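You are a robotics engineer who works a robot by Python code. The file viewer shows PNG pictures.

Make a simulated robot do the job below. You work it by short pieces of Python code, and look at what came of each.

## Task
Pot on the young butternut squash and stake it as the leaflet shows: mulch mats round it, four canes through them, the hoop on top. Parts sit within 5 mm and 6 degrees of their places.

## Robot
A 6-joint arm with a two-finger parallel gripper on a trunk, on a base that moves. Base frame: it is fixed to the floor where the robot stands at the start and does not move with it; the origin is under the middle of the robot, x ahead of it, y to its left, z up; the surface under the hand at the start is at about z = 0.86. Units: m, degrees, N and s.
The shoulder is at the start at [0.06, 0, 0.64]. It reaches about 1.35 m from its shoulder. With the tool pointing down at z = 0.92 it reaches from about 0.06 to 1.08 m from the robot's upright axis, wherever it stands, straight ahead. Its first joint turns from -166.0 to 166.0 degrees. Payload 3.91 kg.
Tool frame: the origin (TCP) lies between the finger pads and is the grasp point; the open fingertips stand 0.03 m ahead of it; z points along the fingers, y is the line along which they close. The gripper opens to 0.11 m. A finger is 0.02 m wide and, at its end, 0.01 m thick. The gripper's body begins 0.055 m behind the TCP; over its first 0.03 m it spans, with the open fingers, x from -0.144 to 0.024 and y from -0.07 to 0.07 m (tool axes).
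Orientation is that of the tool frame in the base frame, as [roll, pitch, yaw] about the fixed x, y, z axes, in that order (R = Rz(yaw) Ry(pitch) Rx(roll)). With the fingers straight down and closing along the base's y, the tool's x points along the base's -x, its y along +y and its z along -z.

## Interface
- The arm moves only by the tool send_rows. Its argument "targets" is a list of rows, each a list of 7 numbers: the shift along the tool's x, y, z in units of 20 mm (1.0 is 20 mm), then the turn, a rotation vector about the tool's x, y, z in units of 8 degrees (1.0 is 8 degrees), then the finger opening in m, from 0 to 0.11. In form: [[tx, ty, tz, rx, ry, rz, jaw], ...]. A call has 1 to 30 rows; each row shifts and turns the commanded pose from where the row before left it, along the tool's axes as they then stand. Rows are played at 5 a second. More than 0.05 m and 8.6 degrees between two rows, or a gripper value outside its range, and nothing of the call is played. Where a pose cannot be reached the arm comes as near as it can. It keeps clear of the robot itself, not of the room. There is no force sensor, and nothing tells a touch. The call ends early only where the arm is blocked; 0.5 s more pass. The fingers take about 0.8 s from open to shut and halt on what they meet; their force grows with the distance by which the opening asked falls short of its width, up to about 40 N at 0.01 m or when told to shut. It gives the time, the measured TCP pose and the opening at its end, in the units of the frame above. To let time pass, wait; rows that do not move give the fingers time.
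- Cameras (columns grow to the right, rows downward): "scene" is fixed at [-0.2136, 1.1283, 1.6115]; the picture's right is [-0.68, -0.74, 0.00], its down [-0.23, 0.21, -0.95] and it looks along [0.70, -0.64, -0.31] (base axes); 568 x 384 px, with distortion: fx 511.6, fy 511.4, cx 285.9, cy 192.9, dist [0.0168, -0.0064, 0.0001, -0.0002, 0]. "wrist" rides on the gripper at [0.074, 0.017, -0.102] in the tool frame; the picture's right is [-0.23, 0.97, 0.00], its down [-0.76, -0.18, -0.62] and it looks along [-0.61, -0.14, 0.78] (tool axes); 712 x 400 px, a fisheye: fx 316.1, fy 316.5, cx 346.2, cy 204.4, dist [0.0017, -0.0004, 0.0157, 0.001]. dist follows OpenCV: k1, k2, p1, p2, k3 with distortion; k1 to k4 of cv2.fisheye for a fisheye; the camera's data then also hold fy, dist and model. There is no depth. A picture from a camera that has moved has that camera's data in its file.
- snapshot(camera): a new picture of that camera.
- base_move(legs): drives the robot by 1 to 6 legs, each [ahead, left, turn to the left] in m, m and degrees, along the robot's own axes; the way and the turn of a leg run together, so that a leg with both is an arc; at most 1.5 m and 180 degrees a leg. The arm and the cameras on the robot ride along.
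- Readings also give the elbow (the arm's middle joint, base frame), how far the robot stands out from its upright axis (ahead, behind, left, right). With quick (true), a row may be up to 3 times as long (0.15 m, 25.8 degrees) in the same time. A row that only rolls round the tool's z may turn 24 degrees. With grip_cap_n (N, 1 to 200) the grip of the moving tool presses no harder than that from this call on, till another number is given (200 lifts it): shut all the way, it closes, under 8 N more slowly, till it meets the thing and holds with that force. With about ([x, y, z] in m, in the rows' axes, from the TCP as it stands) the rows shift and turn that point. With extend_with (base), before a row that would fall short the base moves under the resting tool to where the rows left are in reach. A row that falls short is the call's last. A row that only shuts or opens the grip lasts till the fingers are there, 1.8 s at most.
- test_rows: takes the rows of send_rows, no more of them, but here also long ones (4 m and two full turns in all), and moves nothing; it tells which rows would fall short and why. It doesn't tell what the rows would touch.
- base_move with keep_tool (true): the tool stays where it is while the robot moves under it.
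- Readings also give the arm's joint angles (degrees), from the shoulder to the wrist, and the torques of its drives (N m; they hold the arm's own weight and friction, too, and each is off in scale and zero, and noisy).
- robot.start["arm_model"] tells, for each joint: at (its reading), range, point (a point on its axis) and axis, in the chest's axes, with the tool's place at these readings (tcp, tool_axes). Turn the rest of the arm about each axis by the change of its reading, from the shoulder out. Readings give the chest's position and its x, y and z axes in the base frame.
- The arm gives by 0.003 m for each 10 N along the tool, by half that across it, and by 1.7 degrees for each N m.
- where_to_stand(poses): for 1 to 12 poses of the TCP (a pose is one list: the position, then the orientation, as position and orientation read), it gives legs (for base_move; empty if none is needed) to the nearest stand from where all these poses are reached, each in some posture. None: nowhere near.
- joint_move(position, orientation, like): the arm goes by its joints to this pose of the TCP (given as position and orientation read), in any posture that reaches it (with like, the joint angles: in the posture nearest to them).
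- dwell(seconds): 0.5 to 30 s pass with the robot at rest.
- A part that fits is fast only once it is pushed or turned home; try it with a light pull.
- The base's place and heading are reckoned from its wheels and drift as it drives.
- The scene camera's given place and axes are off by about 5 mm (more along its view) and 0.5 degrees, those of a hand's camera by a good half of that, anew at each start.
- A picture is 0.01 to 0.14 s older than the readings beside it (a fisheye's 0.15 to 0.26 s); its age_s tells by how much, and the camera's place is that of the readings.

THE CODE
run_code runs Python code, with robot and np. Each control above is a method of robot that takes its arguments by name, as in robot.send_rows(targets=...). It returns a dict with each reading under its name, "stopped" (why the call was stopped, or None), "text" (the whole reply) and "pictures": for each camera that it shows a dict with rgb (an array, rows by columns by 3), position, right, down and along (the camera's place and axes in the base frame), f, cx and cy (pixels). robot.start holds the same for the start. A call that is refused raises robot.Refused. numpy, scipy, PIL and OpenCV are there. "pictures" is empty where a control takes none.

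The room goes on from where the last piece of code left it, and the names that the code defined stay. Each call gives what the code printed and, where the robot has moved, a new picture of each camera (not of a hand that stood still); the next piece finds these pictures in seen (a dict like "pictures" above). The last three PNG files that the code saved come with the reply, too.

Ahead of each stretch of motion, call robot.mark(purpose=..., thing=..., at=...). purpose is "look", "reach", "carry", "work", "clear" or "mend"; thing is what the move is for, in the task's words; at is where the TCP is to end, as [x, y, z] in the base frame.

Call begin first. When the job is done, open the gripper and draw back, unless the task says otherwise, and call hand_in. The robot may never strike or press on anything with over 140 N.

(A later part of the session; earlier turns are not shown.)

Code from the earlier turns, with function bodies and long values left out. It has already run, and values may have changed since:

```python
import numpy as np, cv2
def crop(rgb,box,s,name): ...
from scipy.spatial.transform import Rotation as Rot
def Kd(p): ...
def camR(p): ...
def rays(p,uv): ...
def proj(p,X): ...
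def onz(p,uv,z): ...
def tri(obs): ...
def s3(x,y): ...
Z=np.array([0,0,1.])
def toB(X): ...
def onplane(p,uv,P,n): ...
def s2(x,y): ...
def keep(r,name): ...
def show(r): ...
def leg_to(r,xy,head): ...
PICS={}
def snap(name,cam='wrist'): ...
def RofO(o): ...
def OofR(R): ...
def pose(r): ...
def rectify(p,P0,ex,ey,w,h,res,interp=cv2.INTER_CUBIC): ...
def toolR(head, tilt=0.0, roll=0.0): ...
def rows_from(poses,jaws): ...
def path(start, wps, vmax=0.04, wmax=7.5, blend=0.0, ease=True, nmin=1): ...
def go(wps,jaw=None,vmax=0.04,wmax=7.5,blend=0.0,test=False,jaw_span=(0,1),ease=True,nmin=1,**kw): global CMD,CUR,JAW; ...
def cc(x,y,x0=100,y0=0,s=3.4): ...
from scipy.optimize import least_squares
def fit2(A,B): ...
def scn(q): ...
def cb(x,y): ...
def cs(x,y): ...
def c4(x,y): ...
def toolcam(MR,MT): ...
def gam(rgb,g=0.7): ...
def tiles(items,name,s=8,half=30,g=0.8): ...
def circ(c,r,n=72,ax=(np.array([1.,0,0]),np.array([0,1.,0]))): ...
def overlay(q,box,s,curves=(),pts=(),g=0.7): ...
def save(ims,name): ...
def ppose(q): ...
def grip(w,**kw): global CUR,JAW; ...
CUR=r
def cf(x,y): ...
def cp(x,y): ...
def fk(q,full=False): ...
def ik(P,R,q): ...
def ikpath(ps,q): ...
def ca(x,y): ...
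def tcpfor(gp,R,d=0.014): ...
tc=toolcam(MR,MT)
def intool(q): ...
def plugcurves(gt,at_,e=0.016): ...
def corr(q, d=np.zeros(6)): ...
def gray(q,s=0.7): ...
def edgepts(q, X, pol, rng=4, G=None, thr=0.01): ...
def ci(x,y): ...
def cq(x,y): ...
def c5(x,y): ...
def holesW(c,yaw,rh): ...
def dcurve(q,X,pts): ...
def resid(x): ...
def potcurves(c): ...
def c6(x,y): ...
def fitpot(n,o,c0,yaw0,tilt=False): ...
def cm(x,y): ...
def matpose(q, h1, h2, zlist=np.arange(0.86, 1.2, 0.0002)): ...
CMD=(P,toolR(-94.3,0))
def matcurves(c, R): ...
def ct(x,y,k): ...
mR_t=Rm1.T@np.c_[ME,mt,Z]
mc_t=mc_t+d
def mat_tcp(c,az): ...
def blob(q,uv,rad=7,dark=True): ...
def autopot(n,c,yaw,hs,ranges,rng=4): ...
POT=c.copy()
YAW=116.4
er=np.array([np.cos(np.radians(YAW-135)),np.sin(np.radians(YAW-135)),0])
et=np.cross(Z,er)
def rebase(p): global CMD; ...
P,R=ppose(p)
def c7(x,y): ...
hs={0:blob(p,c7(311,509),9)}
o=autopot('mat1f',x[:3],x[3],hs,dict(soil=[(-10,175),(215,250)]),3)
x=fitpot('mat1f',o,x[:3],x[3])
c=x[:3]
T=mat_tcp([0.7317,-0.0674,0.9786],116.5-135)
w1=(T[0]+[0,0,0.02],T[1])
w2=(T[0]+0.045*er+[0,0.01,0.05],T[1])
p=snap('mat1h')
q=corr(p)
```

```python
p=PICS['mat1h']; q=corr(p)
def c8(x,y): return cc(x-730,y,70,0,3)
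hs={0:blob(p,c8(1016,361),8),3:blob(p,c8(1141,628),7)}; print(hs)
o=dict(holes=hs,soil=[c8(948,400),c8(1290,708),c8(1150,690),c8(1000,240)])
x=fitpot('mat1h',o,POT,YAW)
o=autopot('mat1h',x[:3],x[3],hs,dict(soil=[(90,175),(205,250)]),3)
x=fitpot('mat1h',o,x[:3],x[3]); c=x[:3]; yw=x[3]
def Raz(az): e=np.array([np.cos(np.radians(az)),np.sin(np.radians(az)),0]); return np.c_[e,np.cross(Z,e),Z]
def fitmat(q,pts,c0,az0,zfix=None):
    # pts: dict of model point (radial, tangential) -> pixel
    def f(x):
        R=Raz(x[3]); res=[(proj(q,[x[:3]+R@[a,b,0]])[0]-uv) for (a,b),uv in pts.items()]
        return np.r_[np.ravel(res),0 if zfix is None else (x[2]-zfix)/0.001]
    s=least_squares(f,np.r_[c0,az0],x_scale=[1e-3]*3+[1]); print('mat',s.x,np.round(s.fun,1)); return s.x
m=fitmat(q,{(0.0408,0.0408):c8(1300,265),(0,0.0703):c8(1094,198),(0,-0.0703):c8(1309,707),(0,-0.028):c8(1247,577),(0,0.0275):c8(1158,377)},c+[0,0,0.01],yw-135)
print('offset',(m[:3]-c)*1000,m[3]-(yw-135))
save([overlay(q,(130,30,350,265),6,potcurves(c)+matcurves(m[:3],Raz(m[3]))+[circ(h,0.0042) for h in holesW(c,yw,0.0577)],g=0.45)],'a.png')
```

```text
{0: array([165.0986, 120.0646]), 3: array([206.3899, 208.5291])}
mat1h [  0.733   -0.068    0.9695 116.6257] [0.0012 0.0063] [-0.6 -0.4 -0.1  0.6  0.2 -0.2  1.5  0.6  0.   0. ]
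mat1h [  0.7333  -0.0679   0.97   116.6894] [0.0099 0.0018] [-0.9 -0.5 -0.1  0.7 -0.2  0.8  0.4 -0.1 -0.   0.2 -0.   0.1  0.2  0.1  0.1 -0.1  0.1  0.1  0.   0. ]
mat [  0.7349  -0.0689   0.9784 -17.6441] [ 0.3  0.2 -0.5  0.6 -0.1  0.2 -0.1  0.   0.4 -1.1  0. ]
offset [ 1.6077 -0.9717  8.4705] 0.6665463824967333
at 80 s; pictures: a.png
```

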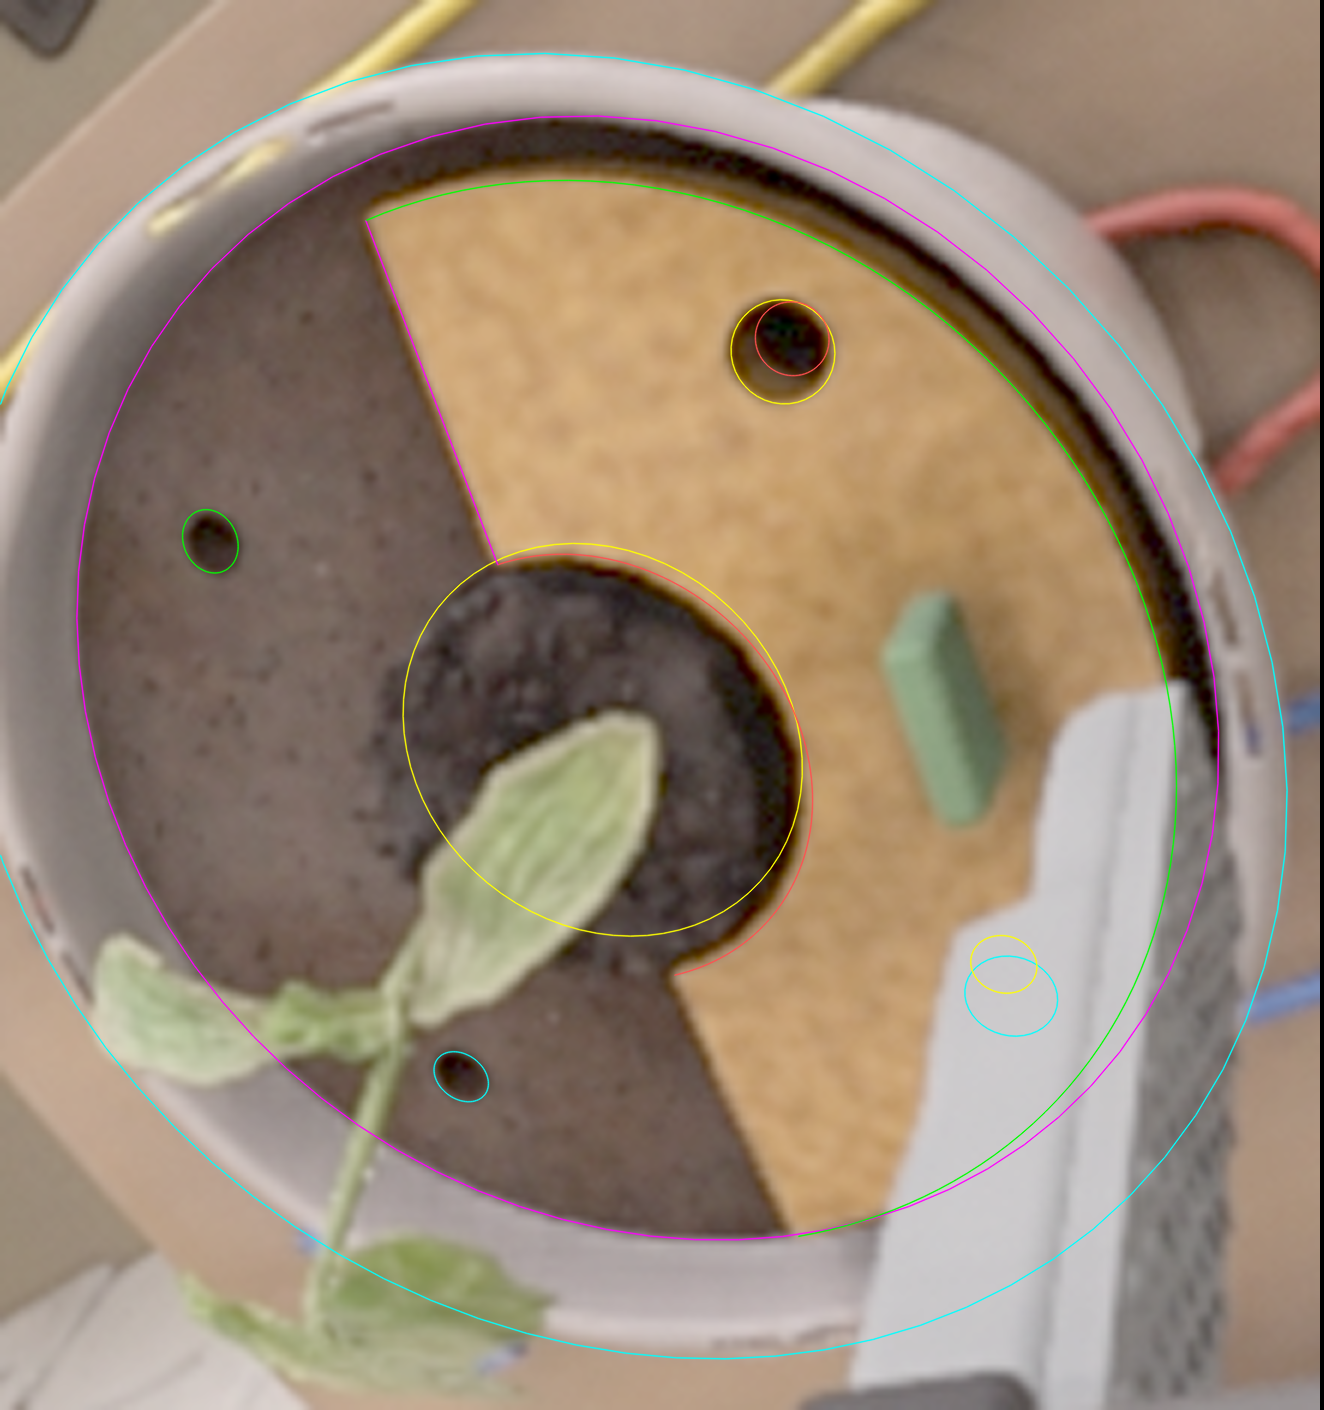

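```python
# pictures tied to the pot's frame
def potframe(n,c):
    q=corr(PICS[n]); q['position']=q['position']-c; return q
qe=potframe('mat1e',np.array([0.7339,-0.0678,0.9704])); qf=potframe('mat1f',np.array([0.7318,-0.0675,0.9702])); qh=potframe('mat1h',np.array([0.7333,-0.0679,0.97])); q2=potframe('pot2',np.array([0.7299,-0.0643,0.9673])); q1=potframe('firm1',np.array([0.7292,-0.0643,0.9693]))
def c9(x,y): return cc(x,y,130,30,6)
def ce(x,y): return cc(x,y,70,0,4.5)
def cfm(x,y): return cc(x,y,170,10,4.5)
def pr(n,obs): X,e=tri(obs); print(n,np.array([X@er,X@et,X[2]]),e); return X
pr('node',[(qe,ce(378,950)),(qf,c7(530,975)),(qh,c9(398,1005)),(q2,c6(665,765)),(q1,cfm(838,815))])
pr('cotB tip',[(qe,ce(540,708)),(qf,c7(838,672)),(qh,c9(652,722)),(q2,c6(943,660)),(q1,cfm(1162,748))])
pr('cotA tip',[(qe,ce(175,900)),(qf,c7(228,902)),(qh,c9(120,938)),(q2,c6(452,652))])
pr('top',[(qe,ce(312,1180)),(qh,c9(320,1320)),(q2,c6(640,975)),(q1,cfm(873,1055))])
w=onz(qf,[c7(208,985),c7(250,1030),c7(330,1050),c7(400,1022)],0.062); print(np.c_[w@er,w@et])
q=corr(PICS['tray0']); print(onz(q,[cc(1200,516),cc(1517,505),cc(1262,603)],0.88))
q=corr(PICS['mat1d']); print(onz(q,[(652.5,60),(619,16),(680,65)],0.88))
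```

```text
node [-0.0024 -0.0019  0.0564] [0.0005, 0.0009, 0.0008, 0.0022, 0.001]
cotB tip [0.0368 0.0202 0.0571] [0.0009, 0.001, 0.0004, 0.0028, 0.0014]
cotA tip [-0.035   0.0125  0.0539] [0.0008, 0.0005, 0.0007, 0.0004]
top [-0.0025 -0.015   0.0883] [0.0029, 0.0011, 0.004, 0.0009]
[[-0.0353  0.0086]
 [-0.0334  0.0026]
 [-0.0251 -0.0016]
 [-0.0152 -0.    ]]
[[ 1.8624 -0.1989  0.88  ]
 [ 2.0038 -0.1877  0.88  ]
 [ 1.896  -0.2378  0.88  ]]
[[ 1.8972 -0.2377  0.88  ]
 [ 1.8573 -0.2002  0.88  ]
 [ 1.9363 -0.2453  0.88  ]]
at 80 s; pictures: none, as the robot has not moved
```

```python
CMD=(pose(CUR)[0],CMD[1])
Rm2=toolR(4.6,-7)
w1=(np.array([1.55,-0.10,1.05]),toolR(-32,-6)); w2=(np.array([1.935,-0.243,0.965]),Rm2)
robot.mark(purpose="reach",thing="mulch mat",at=[1.943,-0.243,0.912])
r=go([w1,w2],jaw=0.034,jaw_span=(0.4,0.8),blend=2,vmax=0.045)
p=snap('mat2a'); print(ppose(p)[0],OofR(ppose(p)[1]))
crop(gam(p['rgb'],0.7),(200,0,530,270),4.5,'a.png')
```

```text
None pos [1.9368, -0.2384, 0.9626] ori [-179.9, -7.1, -175.3] w 0.0339 base [1.37, 0.4447, -93.1]
 j [-46.8, 26.4, 0.0, 66.3, -5.7, 91.3, -51.0] tq [-3.29, -47.81, 1.73, -18.13, -0.14, 0.2, -0.29]
 n 28 err mm [ 1.8  4.6 -2.4] deg [-0.107   0.0916  0.1123]
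[ 1.9358 -0.2387  0.9622] [-179.7409   -7.0495 -175.2361]
at 86 s; pictures: scene, wrist, a.png
```

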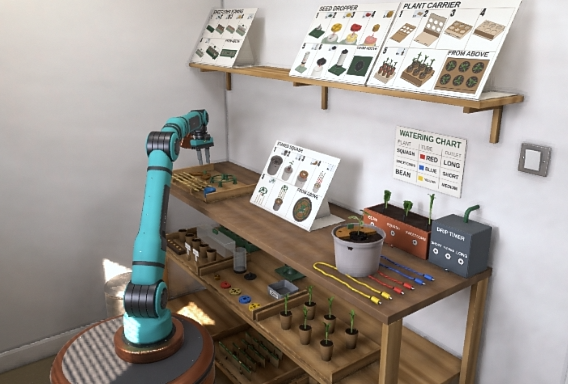

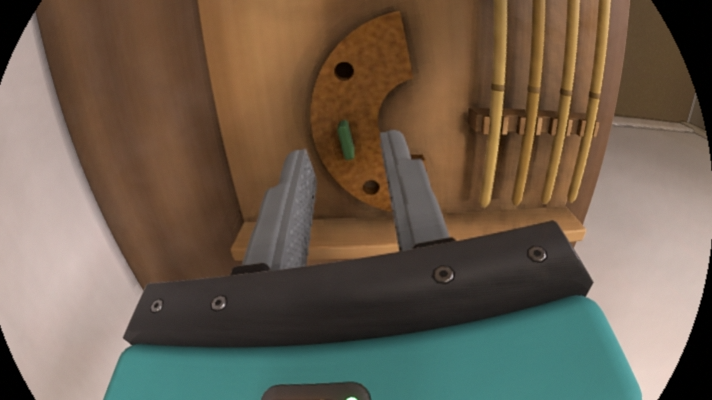

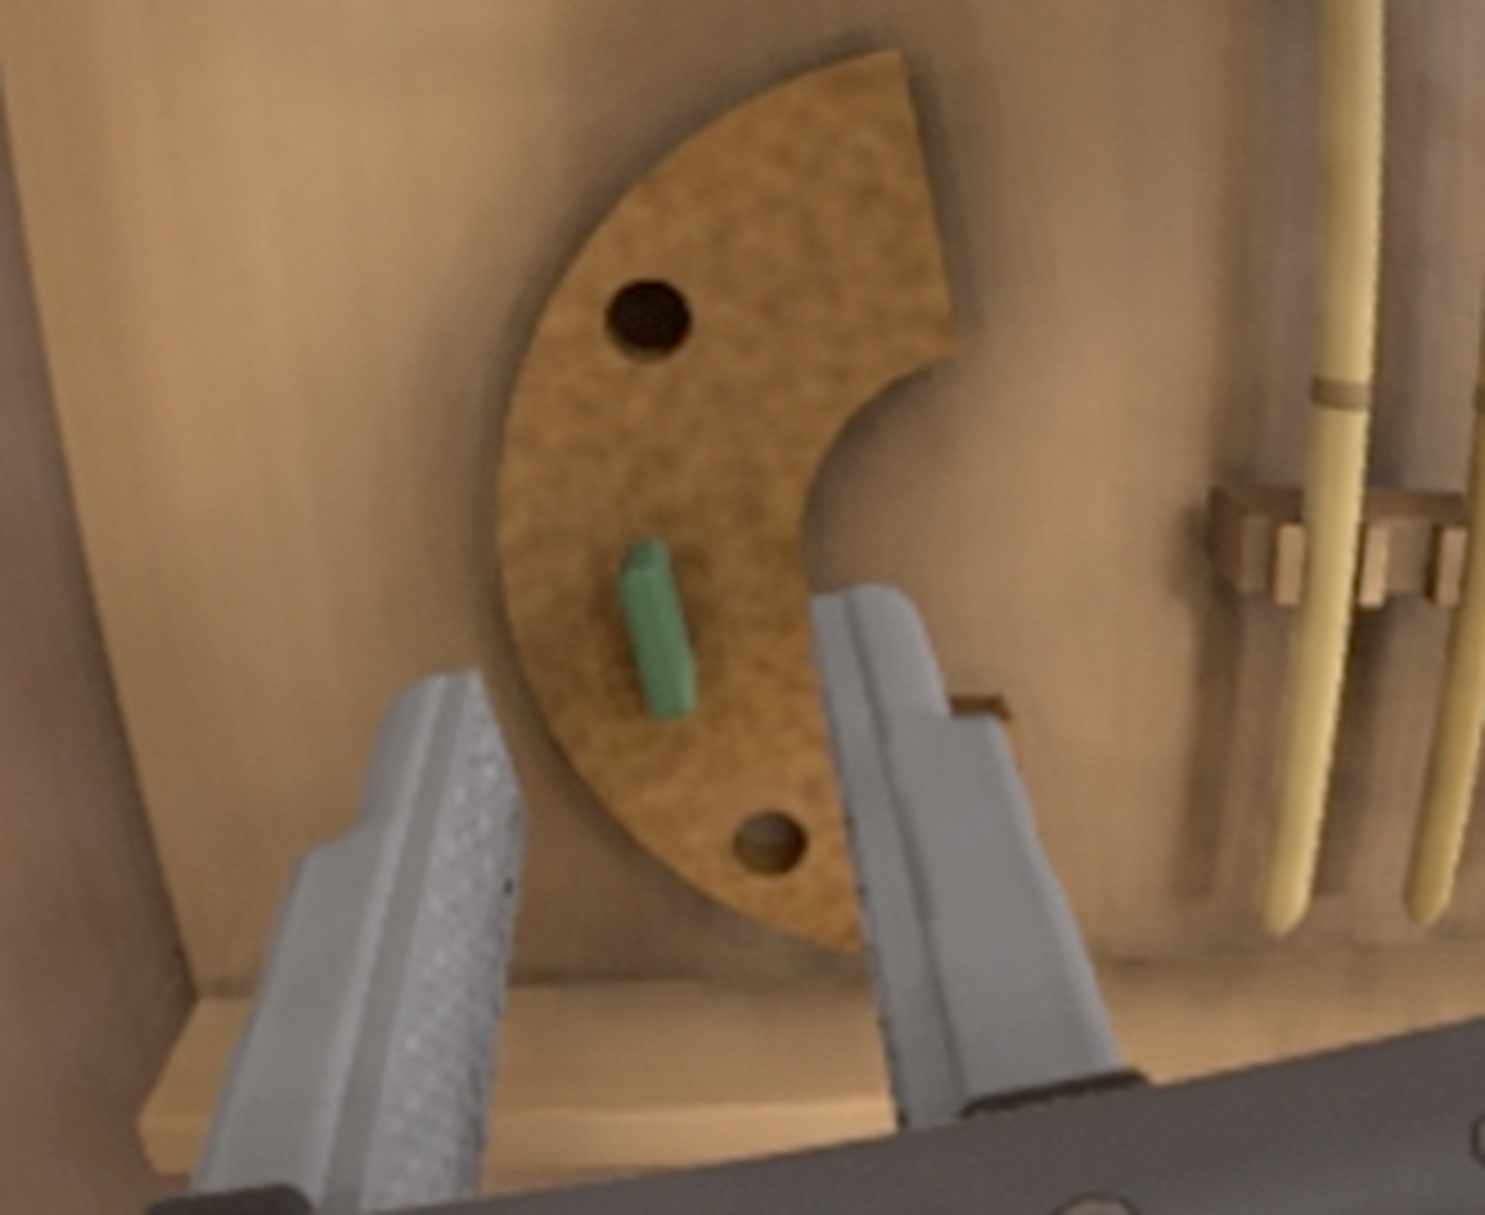

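```python
p=PICS['mat2a']; q=corr(p)
def cm2(x,y): return cc(x,y,200,0,4.5)
m=fitmat(q,{(0.0408,0.0408):cm2(770,843),(0.0408,-0.0408):cm2(649,320),(0,-0.0703):cm2(902,52),(0,-0.0275):cm2(957,355)},np.array([1.931,-0.194,0.879]),-85)
MC=m[:3]; Rw=Raz(m[3]); ME=Rw[:,0]; mt=Rw[:,1]; print((onz(q,[cm2(648,540)],MC[2])-MC)@Rw)
rebase(p); Rm2=toolR(m[3]+90,-7)
tip=MC+0.049*ME+0.0045*mt+[0,0,0.004]; T=tip-0.03*Rm2[:,2]; print(T)
robot.mark(purpose="reach",thing="mulch mat",at=T.tolist())
r=go([(T,Rm2)],jaw=0.02,vmax=0.018)
p=snap('mat2b')
save([overlay(corr(p),(230,0,500,270),4.5,matcurves(MC,Rw),g=0.7)],'a.png')
```

```text
mat [  1.9344  -0.1937   0.8769 -84.9547] [-0.2 -0.5 -0.4  0.3 -0.3 -0.2  0.9  0.4  0. ]
[[ 0.048  -0.0103  0.    ]]
[ 1.9468 -0.2418  0.9107]
None pos [1.9469, -0.2384, 0.91] ori [180.0, -7.3, -174.7] w 0.0202 base [1.37, 0.4447, -93.1]
 j [-47.4, 27.4, 0.0, 70.2, -5.7, 86.8, -50.5] tq [-3.14, -48.92, 2.02, -18.96, -0.26, 0.43, -0.21]
 n 5 err mm [ 0.0662  3.359  -0.7158] deg [-0.027   0.2988  0.2547]
at 88 s; pictures: scene, wrist, a.png
```

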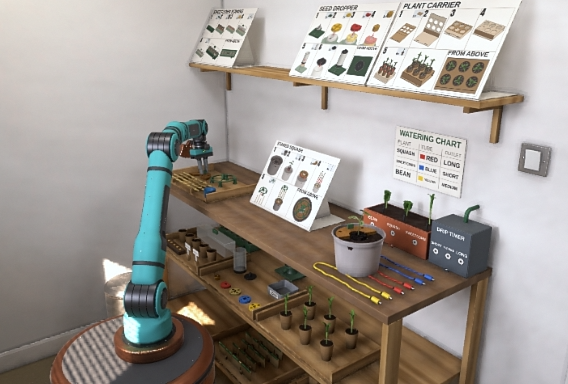

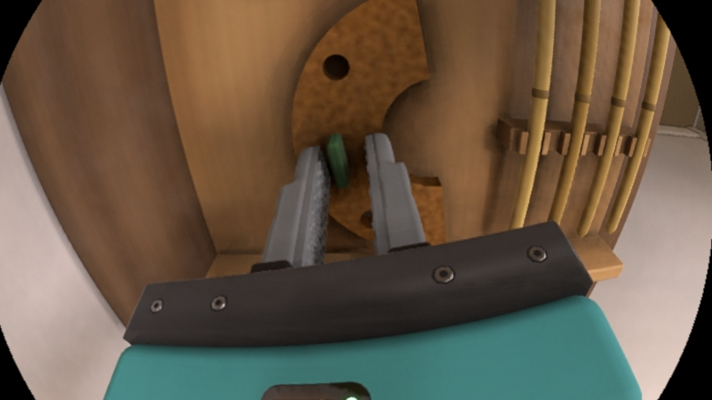

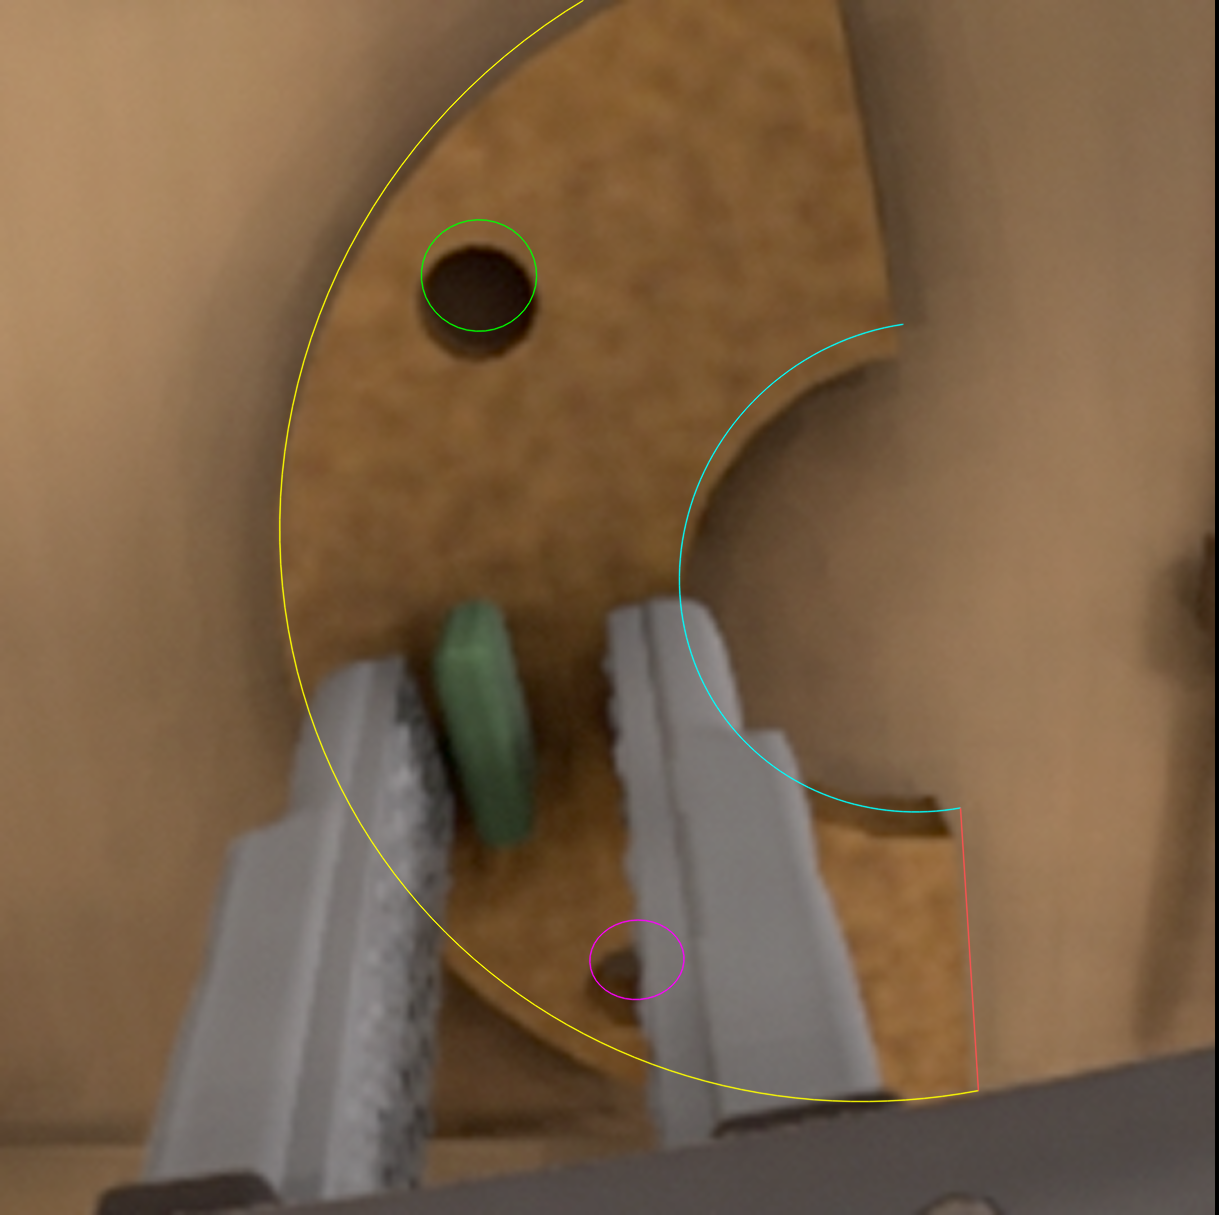

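```python
T=CMD[0]+0.003*mt+0.0025*ME
r=go([(T,Rm2)],jaw=0.012)
r=grip(0.0)
snap('mat2c')
robot.mark(purpose="carry",thing="mulch mat",at=[0.684,-0.057,1.013])
r=go([(T+[-0.004,0.002,0.06],Rm2)],vmax=0.025)
p=snap('mat2d')
mR2=Rm2.T@Rw; mc2=Rm2.T@(MC+0.003*mt-(T-0.0025*ME)); print(mc2)
save([overlay(intool(PICS['mat2c']),(260,0,480,270),3.6,matcurves(mc2,mR2)),overlay(intool(p),(260,0,480,270),3.6,matcurves(mc2,mR2))],'a.png')
```

```text
None pos [1.95, -0.2415, 0.9117] ori [179.9, -7.4, -174.7] w 0.0124 base [1.37, 0.4447, -93.1]
 j [-47.4, 27.9, 0.0, 69.2, -5.7, 87.3, -50.5] tq [-3.28, -49.7, 2.56, -18.52, -0.22, 0.42, -0.34]
 n 1 err mm [-0.042   2.4855  0.9842] deg [0.0627 0.4073 0.2422]
None pos [1.9496, -0.2417, 0.912] ori [179.8, -7.4, -174.8] w 0.0049 base [1.37, 0.4447, -93.1]
 j [-47.3, 27.9, 0.0, 69.2, -5.6, 87.3, -50.6] tq [-3.52, -48.35, 1.92, -17.15, -0.37, 0.49, -0.33]
None pos [1.9467, -0.2399, 0.9714] ori [179.7, -7.5, -174.7] w 0.0049 base [1.37, 0.4447, -93.1]
 j [-47.3, 27.6, 0.0, 63.5, -5.7, 93.4, -51.2] tq [-3.46, -48.04, 1.72, -18.28, -0.37, 0.35, -0.28]
 n 4 err mm [0.658  2.0855 0.6842] deg [0.2513 0.5248 0.2168]
[0.004  0.049  0.0345]
at 92 s; pictures: scene, wrist, a.png
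```

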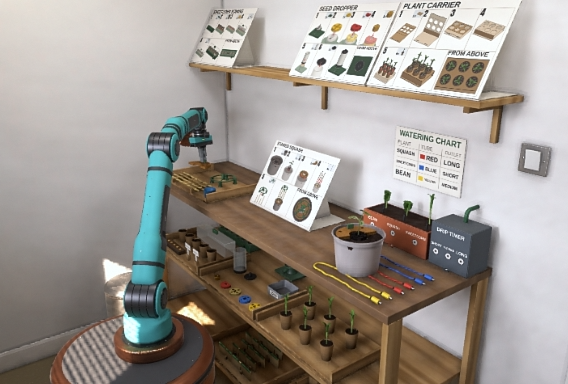

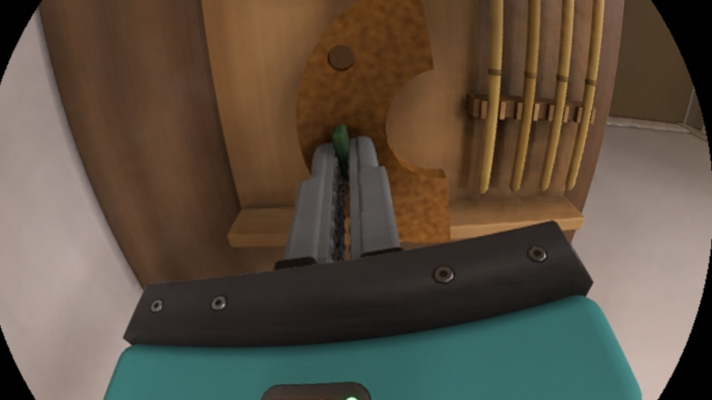

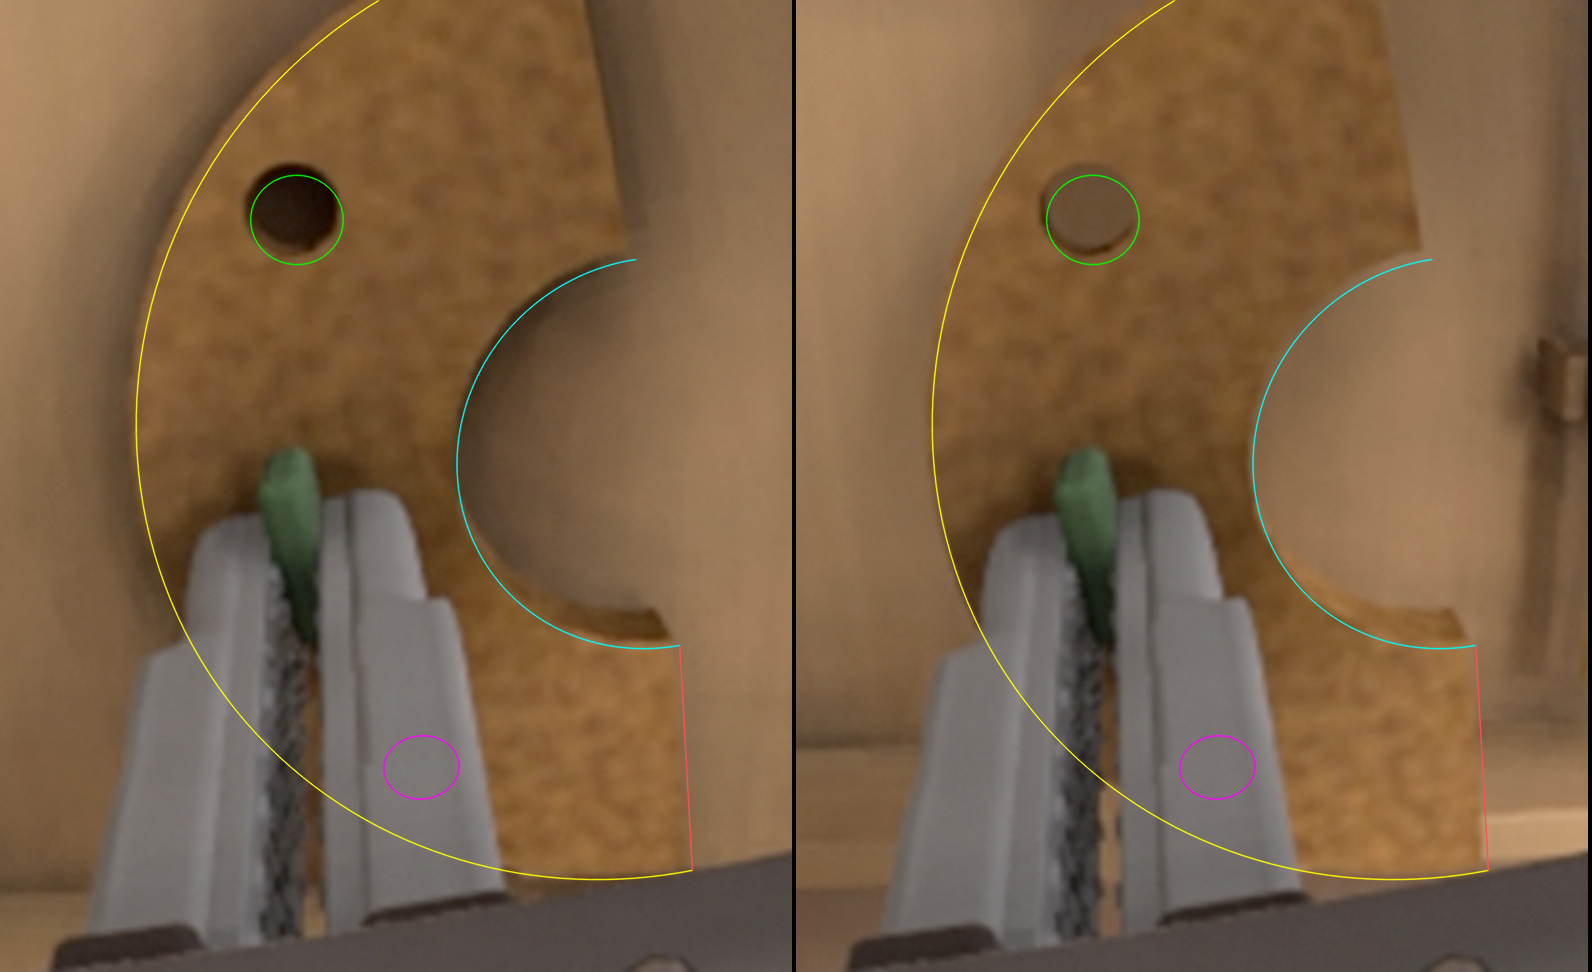

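```python
def cd(x,y): return cc(x,y,260,0,3.6)
pts={(0.0408,-0.0408):cd(291.5,208),(0,-0.0275):cd(626,250),(0,0.0278):cd(672,640),(0,0.068):cd(686,862)}
mR2=toolR(m[3]+90,-7.3).T@Rw
def f(x):
    R=mR2@Rot.from_rotvec([0,0,x[3]]).as_matrix(); res=np.array([(proj(tc,[x[:3]+R@[a,b,0]])[0]-uv) for (a,b),uv in pts.items()]); res[3,1]*=0.05; return np.r_[res.ravel(),x[3]/0.01]
s=least_squares(f,np.r_[mc2,0],x_scale=[1e-3]*3+[.01]); print(s.x,np.round(s.fun,1))
mc_t=s.x[:3]; mR_t=mR2@Rot.from_rotvec([0,0,s.x[3]]).as_matrix()
POT=np.array([0.733,-0.0678,0.970]); YAW=116.6
pre=mat_tcp(POT-0.052*er+[0,0,0.040],YAW+45); print(pre[0],OofR(pre[1]))
w1=(np.array([1.85,-0.16,1.03]),toolR(-5,-7)); w2=(np.array([0.80,-0.02,1.135]),toolR(-103,-7)); w3=(pre[0]+[0,0,0.09],pre[1])
CMD=(pose(CUR)[0],CMD[1])
ps=path(CMD,[w1,w2,w3,pre],blend=1.0,vmax=0.045); print(len(ps)); print(np.array([k[0] for k in ps[-10:]]))
```

```text
[ 0.0054  0.0482  0.0346 -0.0041] [-0.9  0.1  0.8  0.7  0.2 -0.9 -0.1 -0.1 -0.4]
[ 0.6349 -0.0455  1.0436] [-180.       -7.3      71.8342]
35
[[ 0.912  -0.0349  1.1238]
 [ 0.8677 -0.029   1.1282]
 [ 0.8234 -0.0239  1.1324]
 [ 0.779  -0.0243  1.1344]
 [ 0.7346 -0.0301  1.1345]
 [ 0.6902 -0.0369  1.1341]
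 [ 0.6527 -0.0427  1.1269]
 [ 0.6358 -0.0453  1.0989]
 [ 0.6349 -0.0455  1.0639]
 [ 0.6349 -0.0455  1.0436]]
at 92 s; pictures: none, as the robot has not moved
```

```python
w1=(np.array([1.85,-0.18,1.025]),toolR(-5,-7)); w3=(pre[0]+[0,0,0.075],pre[1]); w2=(np.array([0.80,-0.04,1.13]),toolR(-103,-7))
ps=path(CMD,[w1,w2,w3],blend=1.0,vmax=0.049); print(len(ps)-1,max(np.linalg.norm(a[0]-b[0]) for a,b in zip(ps[:-1],ps[1:])))
robot.mark(purpose="carry",thing="mulch mat",at=mat_tcp(POT+[0,0,0.009],YAW+45)[0].tolist())
r=go([w1,w2,w3],blend=1.0,vmax=0.049)
r=go([pre],vmax=0.03)
p=snap('mat2e'); P,R=ppose(p); print(P,OofR(R))
save([overlay(corr(p),(250,0,600,270),4.5,potcurves(POT)+[P+k@R.T for k in matcurves(mc_t,mR_t)],pts=holesW(POT,YAW,0.0577),g=0.55)],'a.png')
```

```text
30 0.04757289154087612
None pos [0.634, -0.05, 1.1239] ori [-180.0, -7.3, 72.1] w 0.0049 base [1.37, 0.4447, -93.1]
 j [55.1, 33.2, 0.0, 37.8, -5.1, 114.3, -42.2] tq [-3.24, -50.99, 2.32, -16.5, -0.31, 0.34, -0.26]
 n 30 err mm [-0.8818 -4.5158  5.2508] deg [0.     0.     0.2658]
None pos [0.6329, -0.0488, 1.0497] ori [179.9, -7.4, 72.1] w 0.0049 base [1.37, 0.4447, -93.1]
 j [55.2, 29.5, 0.0, 52.4, -4.8, 103.5, -41.3] tq [-3.1, -50.47, 2.0, -17.93, -0.16, 0.35, -0.38]
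 n 4 err mm [-1.9818 -3.3158  6.0508] deg [ 0.0644 -0.1253  0.253 ]
[ 0.6326 -0.0491  1.0496] [179.8852  -7.2808  72.0624]
at 100 s; pictures: scene, wrist, a.png
```

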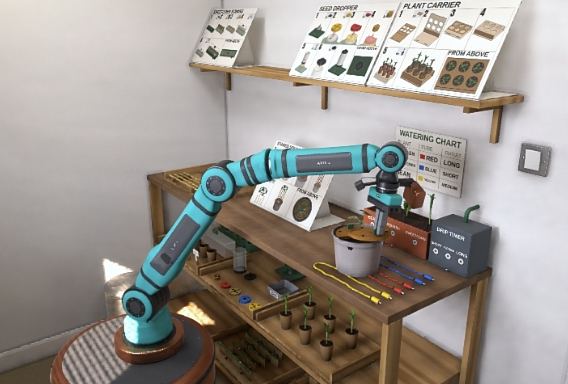

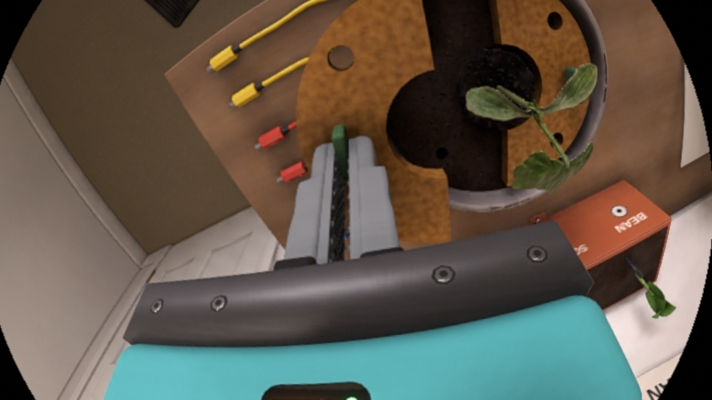

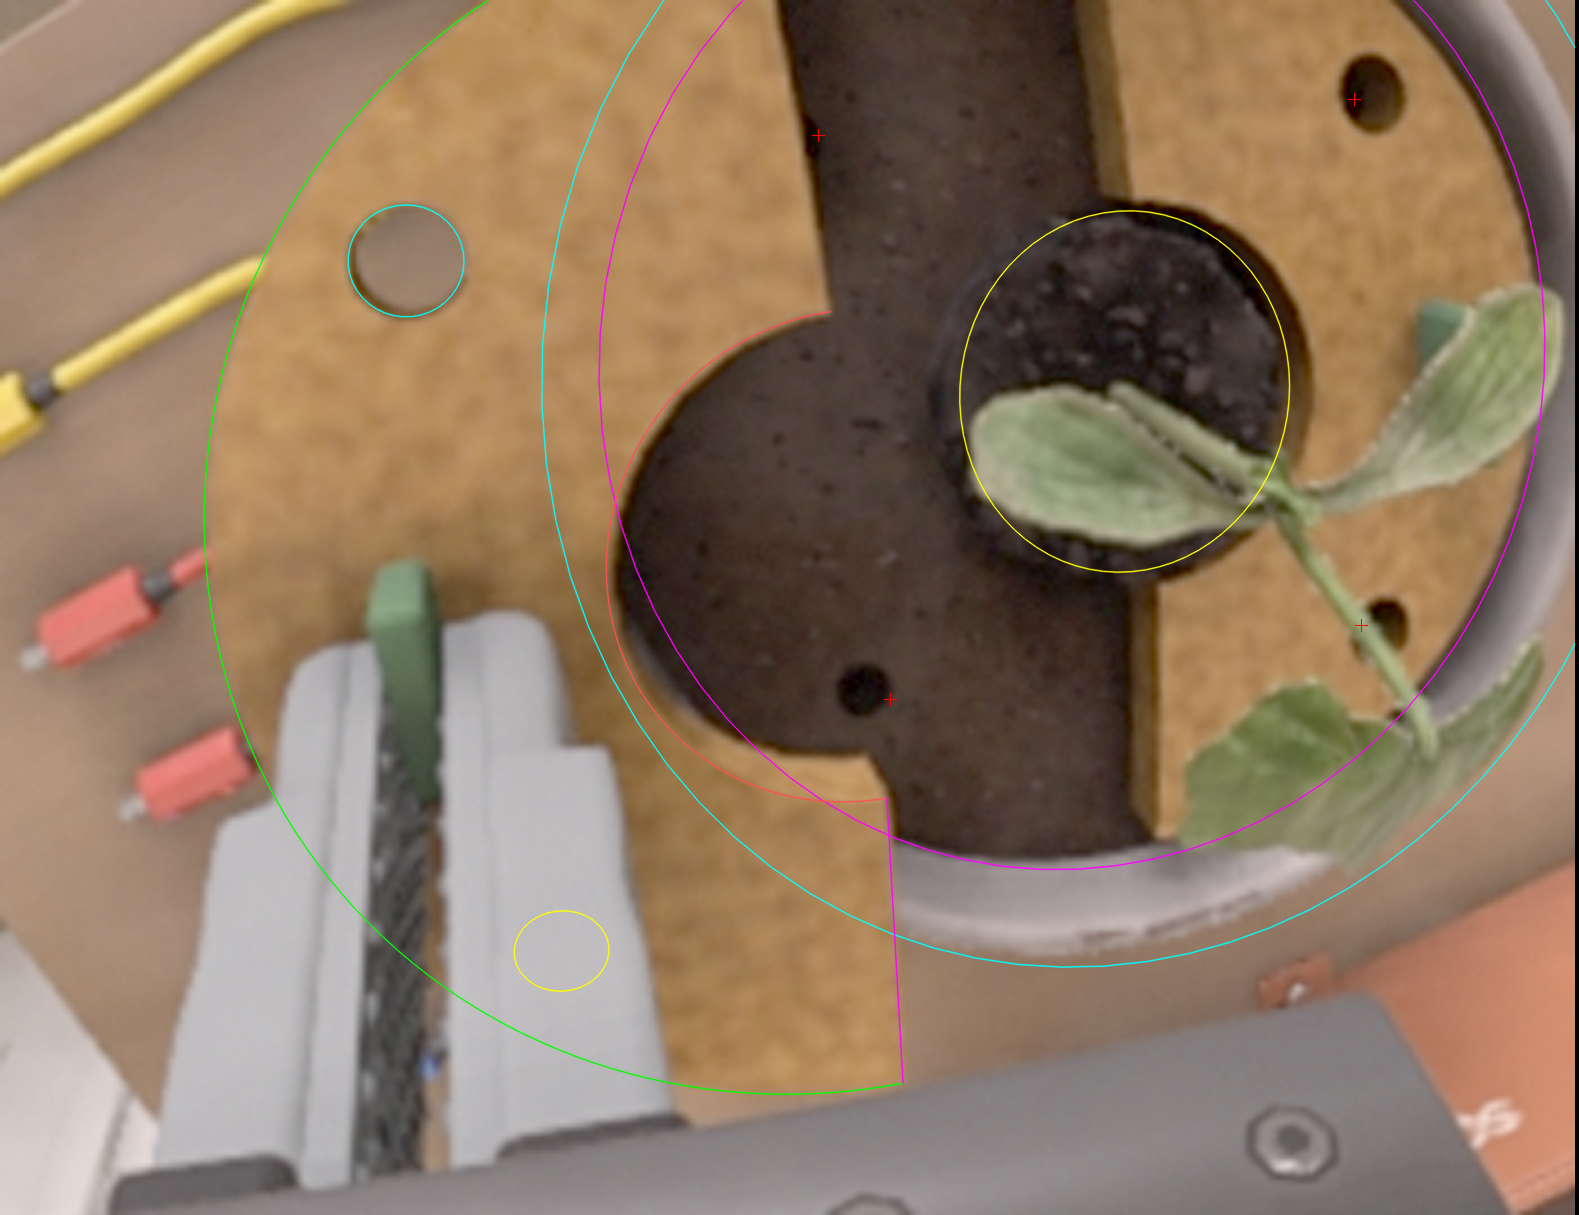

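```python
p=PICS['mat2e']; q=corr(p); P,R=ppose(p)
def cg(x,y): return cc(x,y,250,0,4.5)
M1=dict(off=np.array([0.0016,-0.001,0.0085]),daz=0.67)
def fitall(q,c0,yaw0,holes={},soil=(),m1={},m2={},verbose=True):
    def f(x):
        c=x[:3]; H=holesW(c,x[3],0.0577); res=[]
        for i,uv in holes.items(): res+=list((proj(q,[H[i]])[0]-uv)*1.5)
        if len(soil): res+=list(dcurve(q,circ(c,0.0765,300),soil))
        for (a,b),uv in m1.items(): res+=list(proj(q,[c+M1['off']+Raz(x[3]-135+M1['daz'])@[a,b,0]])[0]-uv)
        for (a,b),uv in m2.items(): res+=list(proj(q,[c+M2['off']+Raz(x[3]+45+M2['daz'])@[a,b,0]])[0]-uv)
        return np.r_[res,(x[3]-yaw0)/1.0]
    s=least_squares(f,np.r_[c0,yaw0],x_scale=[1e-3]*3+[1],loss='soft_l1')
    if verbose: print('pot',s.x,np.round(s.fun,1))
    return s.x
x=fitall(q,POT,YAW,{3:blob(p,cg(863,690),8)},[cg(1030,859),cg(930,848),cg(1120,851)],{(0.0408,0.0408):cg(1373,93),(0.0408,-0.0408):cg(1379,630),(0,-0.028):cg(1158,582),(0,0.0275):cg(1133,202),(0,-0.0703):cg(1155,838)})
c=x[:3]; print('mat now',P+R@mc_t)
rebase(p)
w1=mat_tcp(c-0.003*er+[0,0,0.035],x[3]+45); w2=mat_tcp(c-0.0012*er+[0,0,0.021],x[3]+45)
r=go([w1,w2],blend=0.4,vmax=0.016)
POT=c.copy()
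p=snap('mat2f'); P,R=ppose(p); print(P,OofR(R))
def m1curves(c,yaw): return matcurves(c+M1['off'],Raz(yaw-135+M1['daz']))
save([overlay(corr(p),(250,0,600,270),4.5,potcurves(POT)+[P+k@R.T for k in matcurves(mc_t,mR_t)]+m1curves(POT,x[3]),pts=holesW(POT,YAW,0.0577),g=0.55)],'a.png')
```

```text
pot [  0.7309  -0.0656   0.9681 116.3625] [ 2.  -0.5  0.1  0.7  0.  -0.  -0.4  0.4  0.8 -0.8  1.4 -1.1 -0.4 -0.4  1.1 -0.2]
mat now [ 0.6815 -0.0546  1.0161]
None pos [0.6828, -0.0576, 1.0229] ori [179.9, -6.9, 71.4] w 0.0049 base [1.37, 0.4447, -93.1]
 j [53.0, 24.2, 0.0, 63.4, -4.1, 97.6, -38.0] tq [-3.75, -43.5, 1.93, -16.77, -0.15, 0.47, -0.26]
 n 6 err mm [1.8369 1.6801 0.1841] deg [-0.4108  0.0328 -0.209 ]
[ 0.6829 -0.0579  1.0232] [179.9972  -6.9282  71.5698]
at 102 s; pictures: scene, wrist, a.png
```

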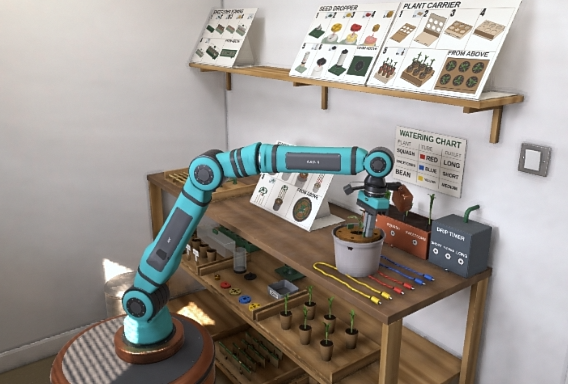

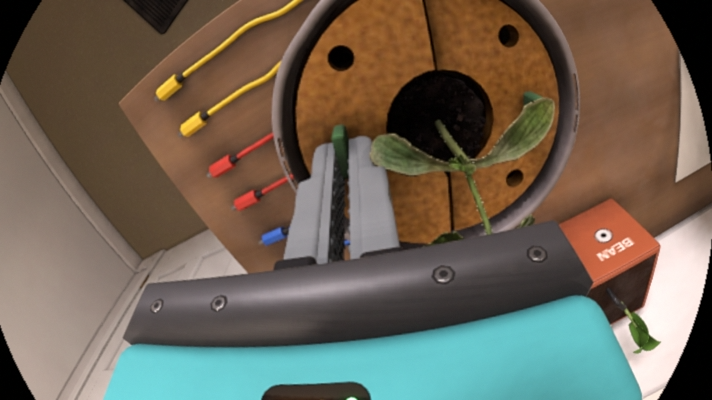

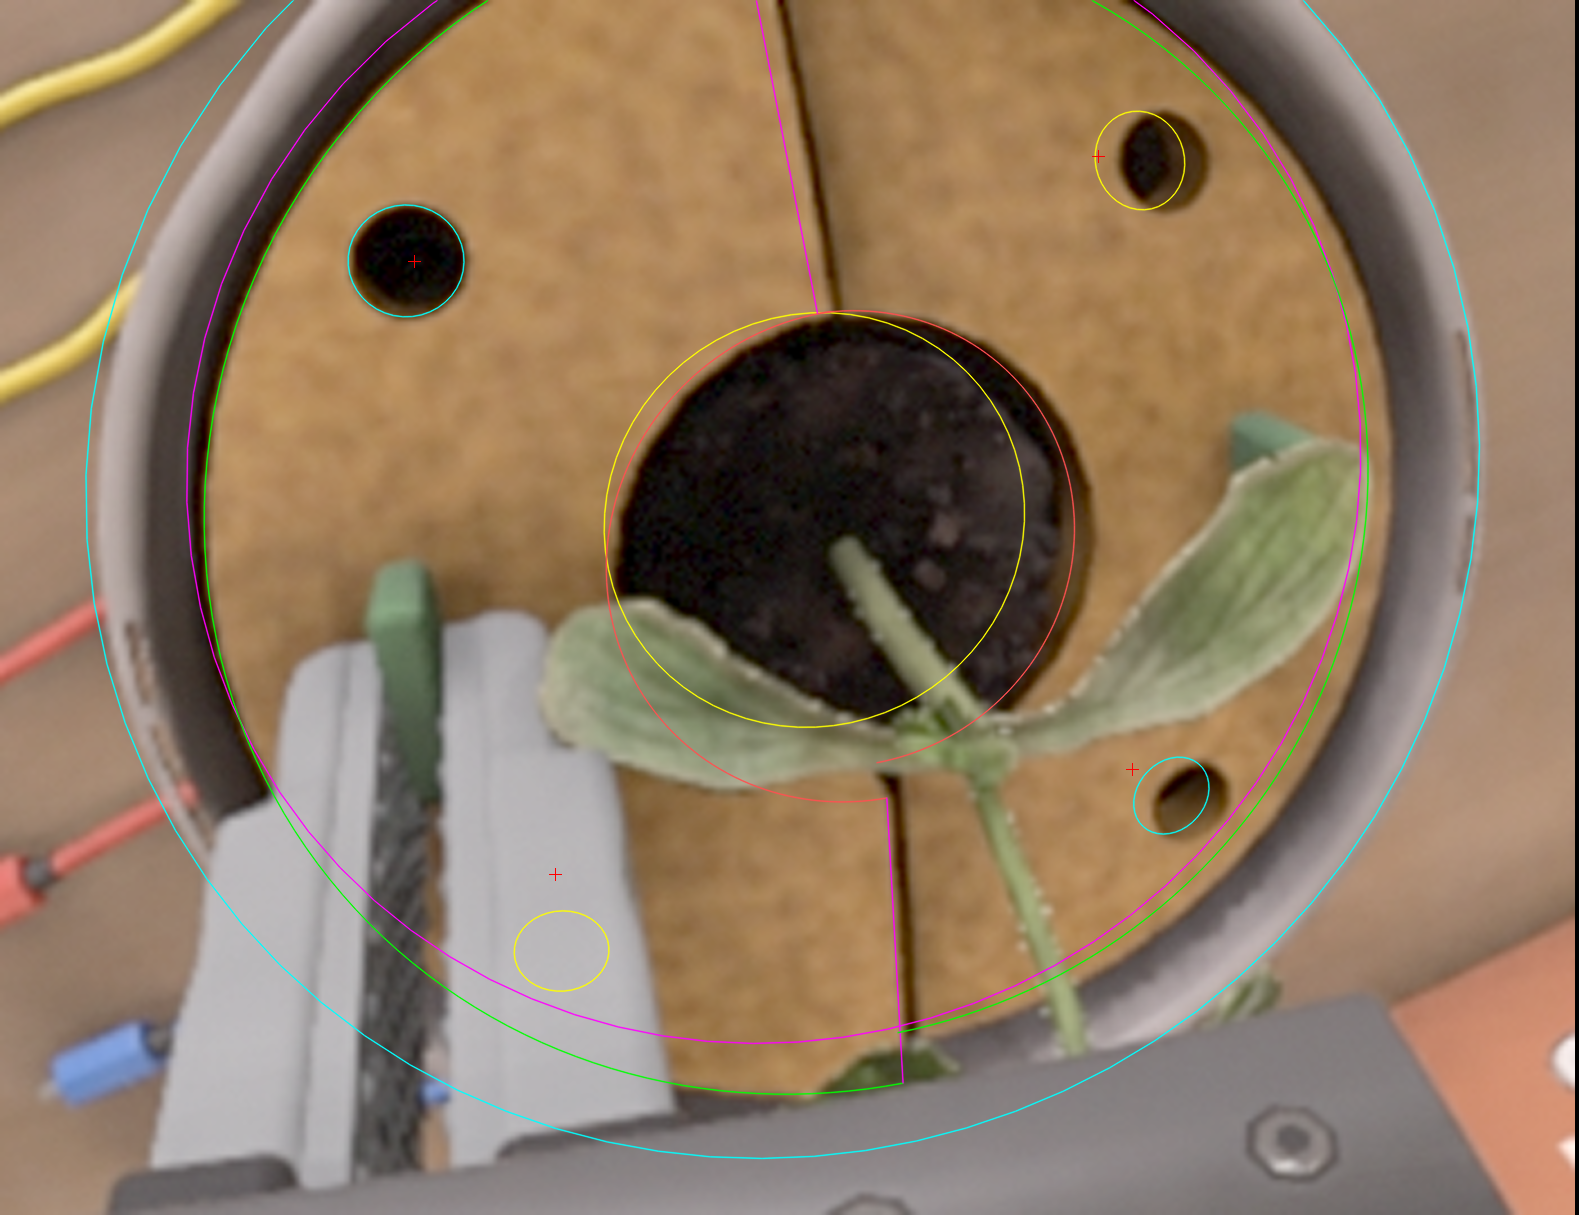

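```python
p=PICS['mat2f']; q=corr(p); P,R=ppose(p)
x=fitall(q,POT,YAW,{},[],{(0.0408,0.0408):cg(1164,161),(0.0408,-0.0408):cg(1190,800),(0,0.0275):cg(841,312),(0,-0.0703):cg(917,1037),(0.0275,0):cg(1095,530)})
c=x[:3]; mc=P+R@mc_t; print('mat now',mc,'offset',(mc-c)*1000,(mc-c)@er,(mc-c)@et,'az',np.degrees(np.arctan2(*(R@mR_t)[1::-1,0]))-45,'n',(R@mR_t)[:,2])
save([overlay(q,(250,0,600,270),4.5,potcurves(c)+[P+k@R.T for k in matcurves(mc_t,mR_t)]+m1curves(c,x[3]),pts=holesW(c,x[3],0.0577),g=0.4)],'a.png')
```

```text
pot [  0.733   -0.0664   0.97   116.3274] [ 0.3 -0.1  0.4  0.   0.2  1.2 -0.3  0.2 -0.5 -3.  -0.3]
mat now [ 0.7317 -0.0641  0.9895] offset [-1.335   2.2819 19.5462] -0.001993112276931034 0.0017369161085660657 az 116.33526129492682 n [0.002  0.0062 1.    ]
at 102 s; pictures: a.png
```

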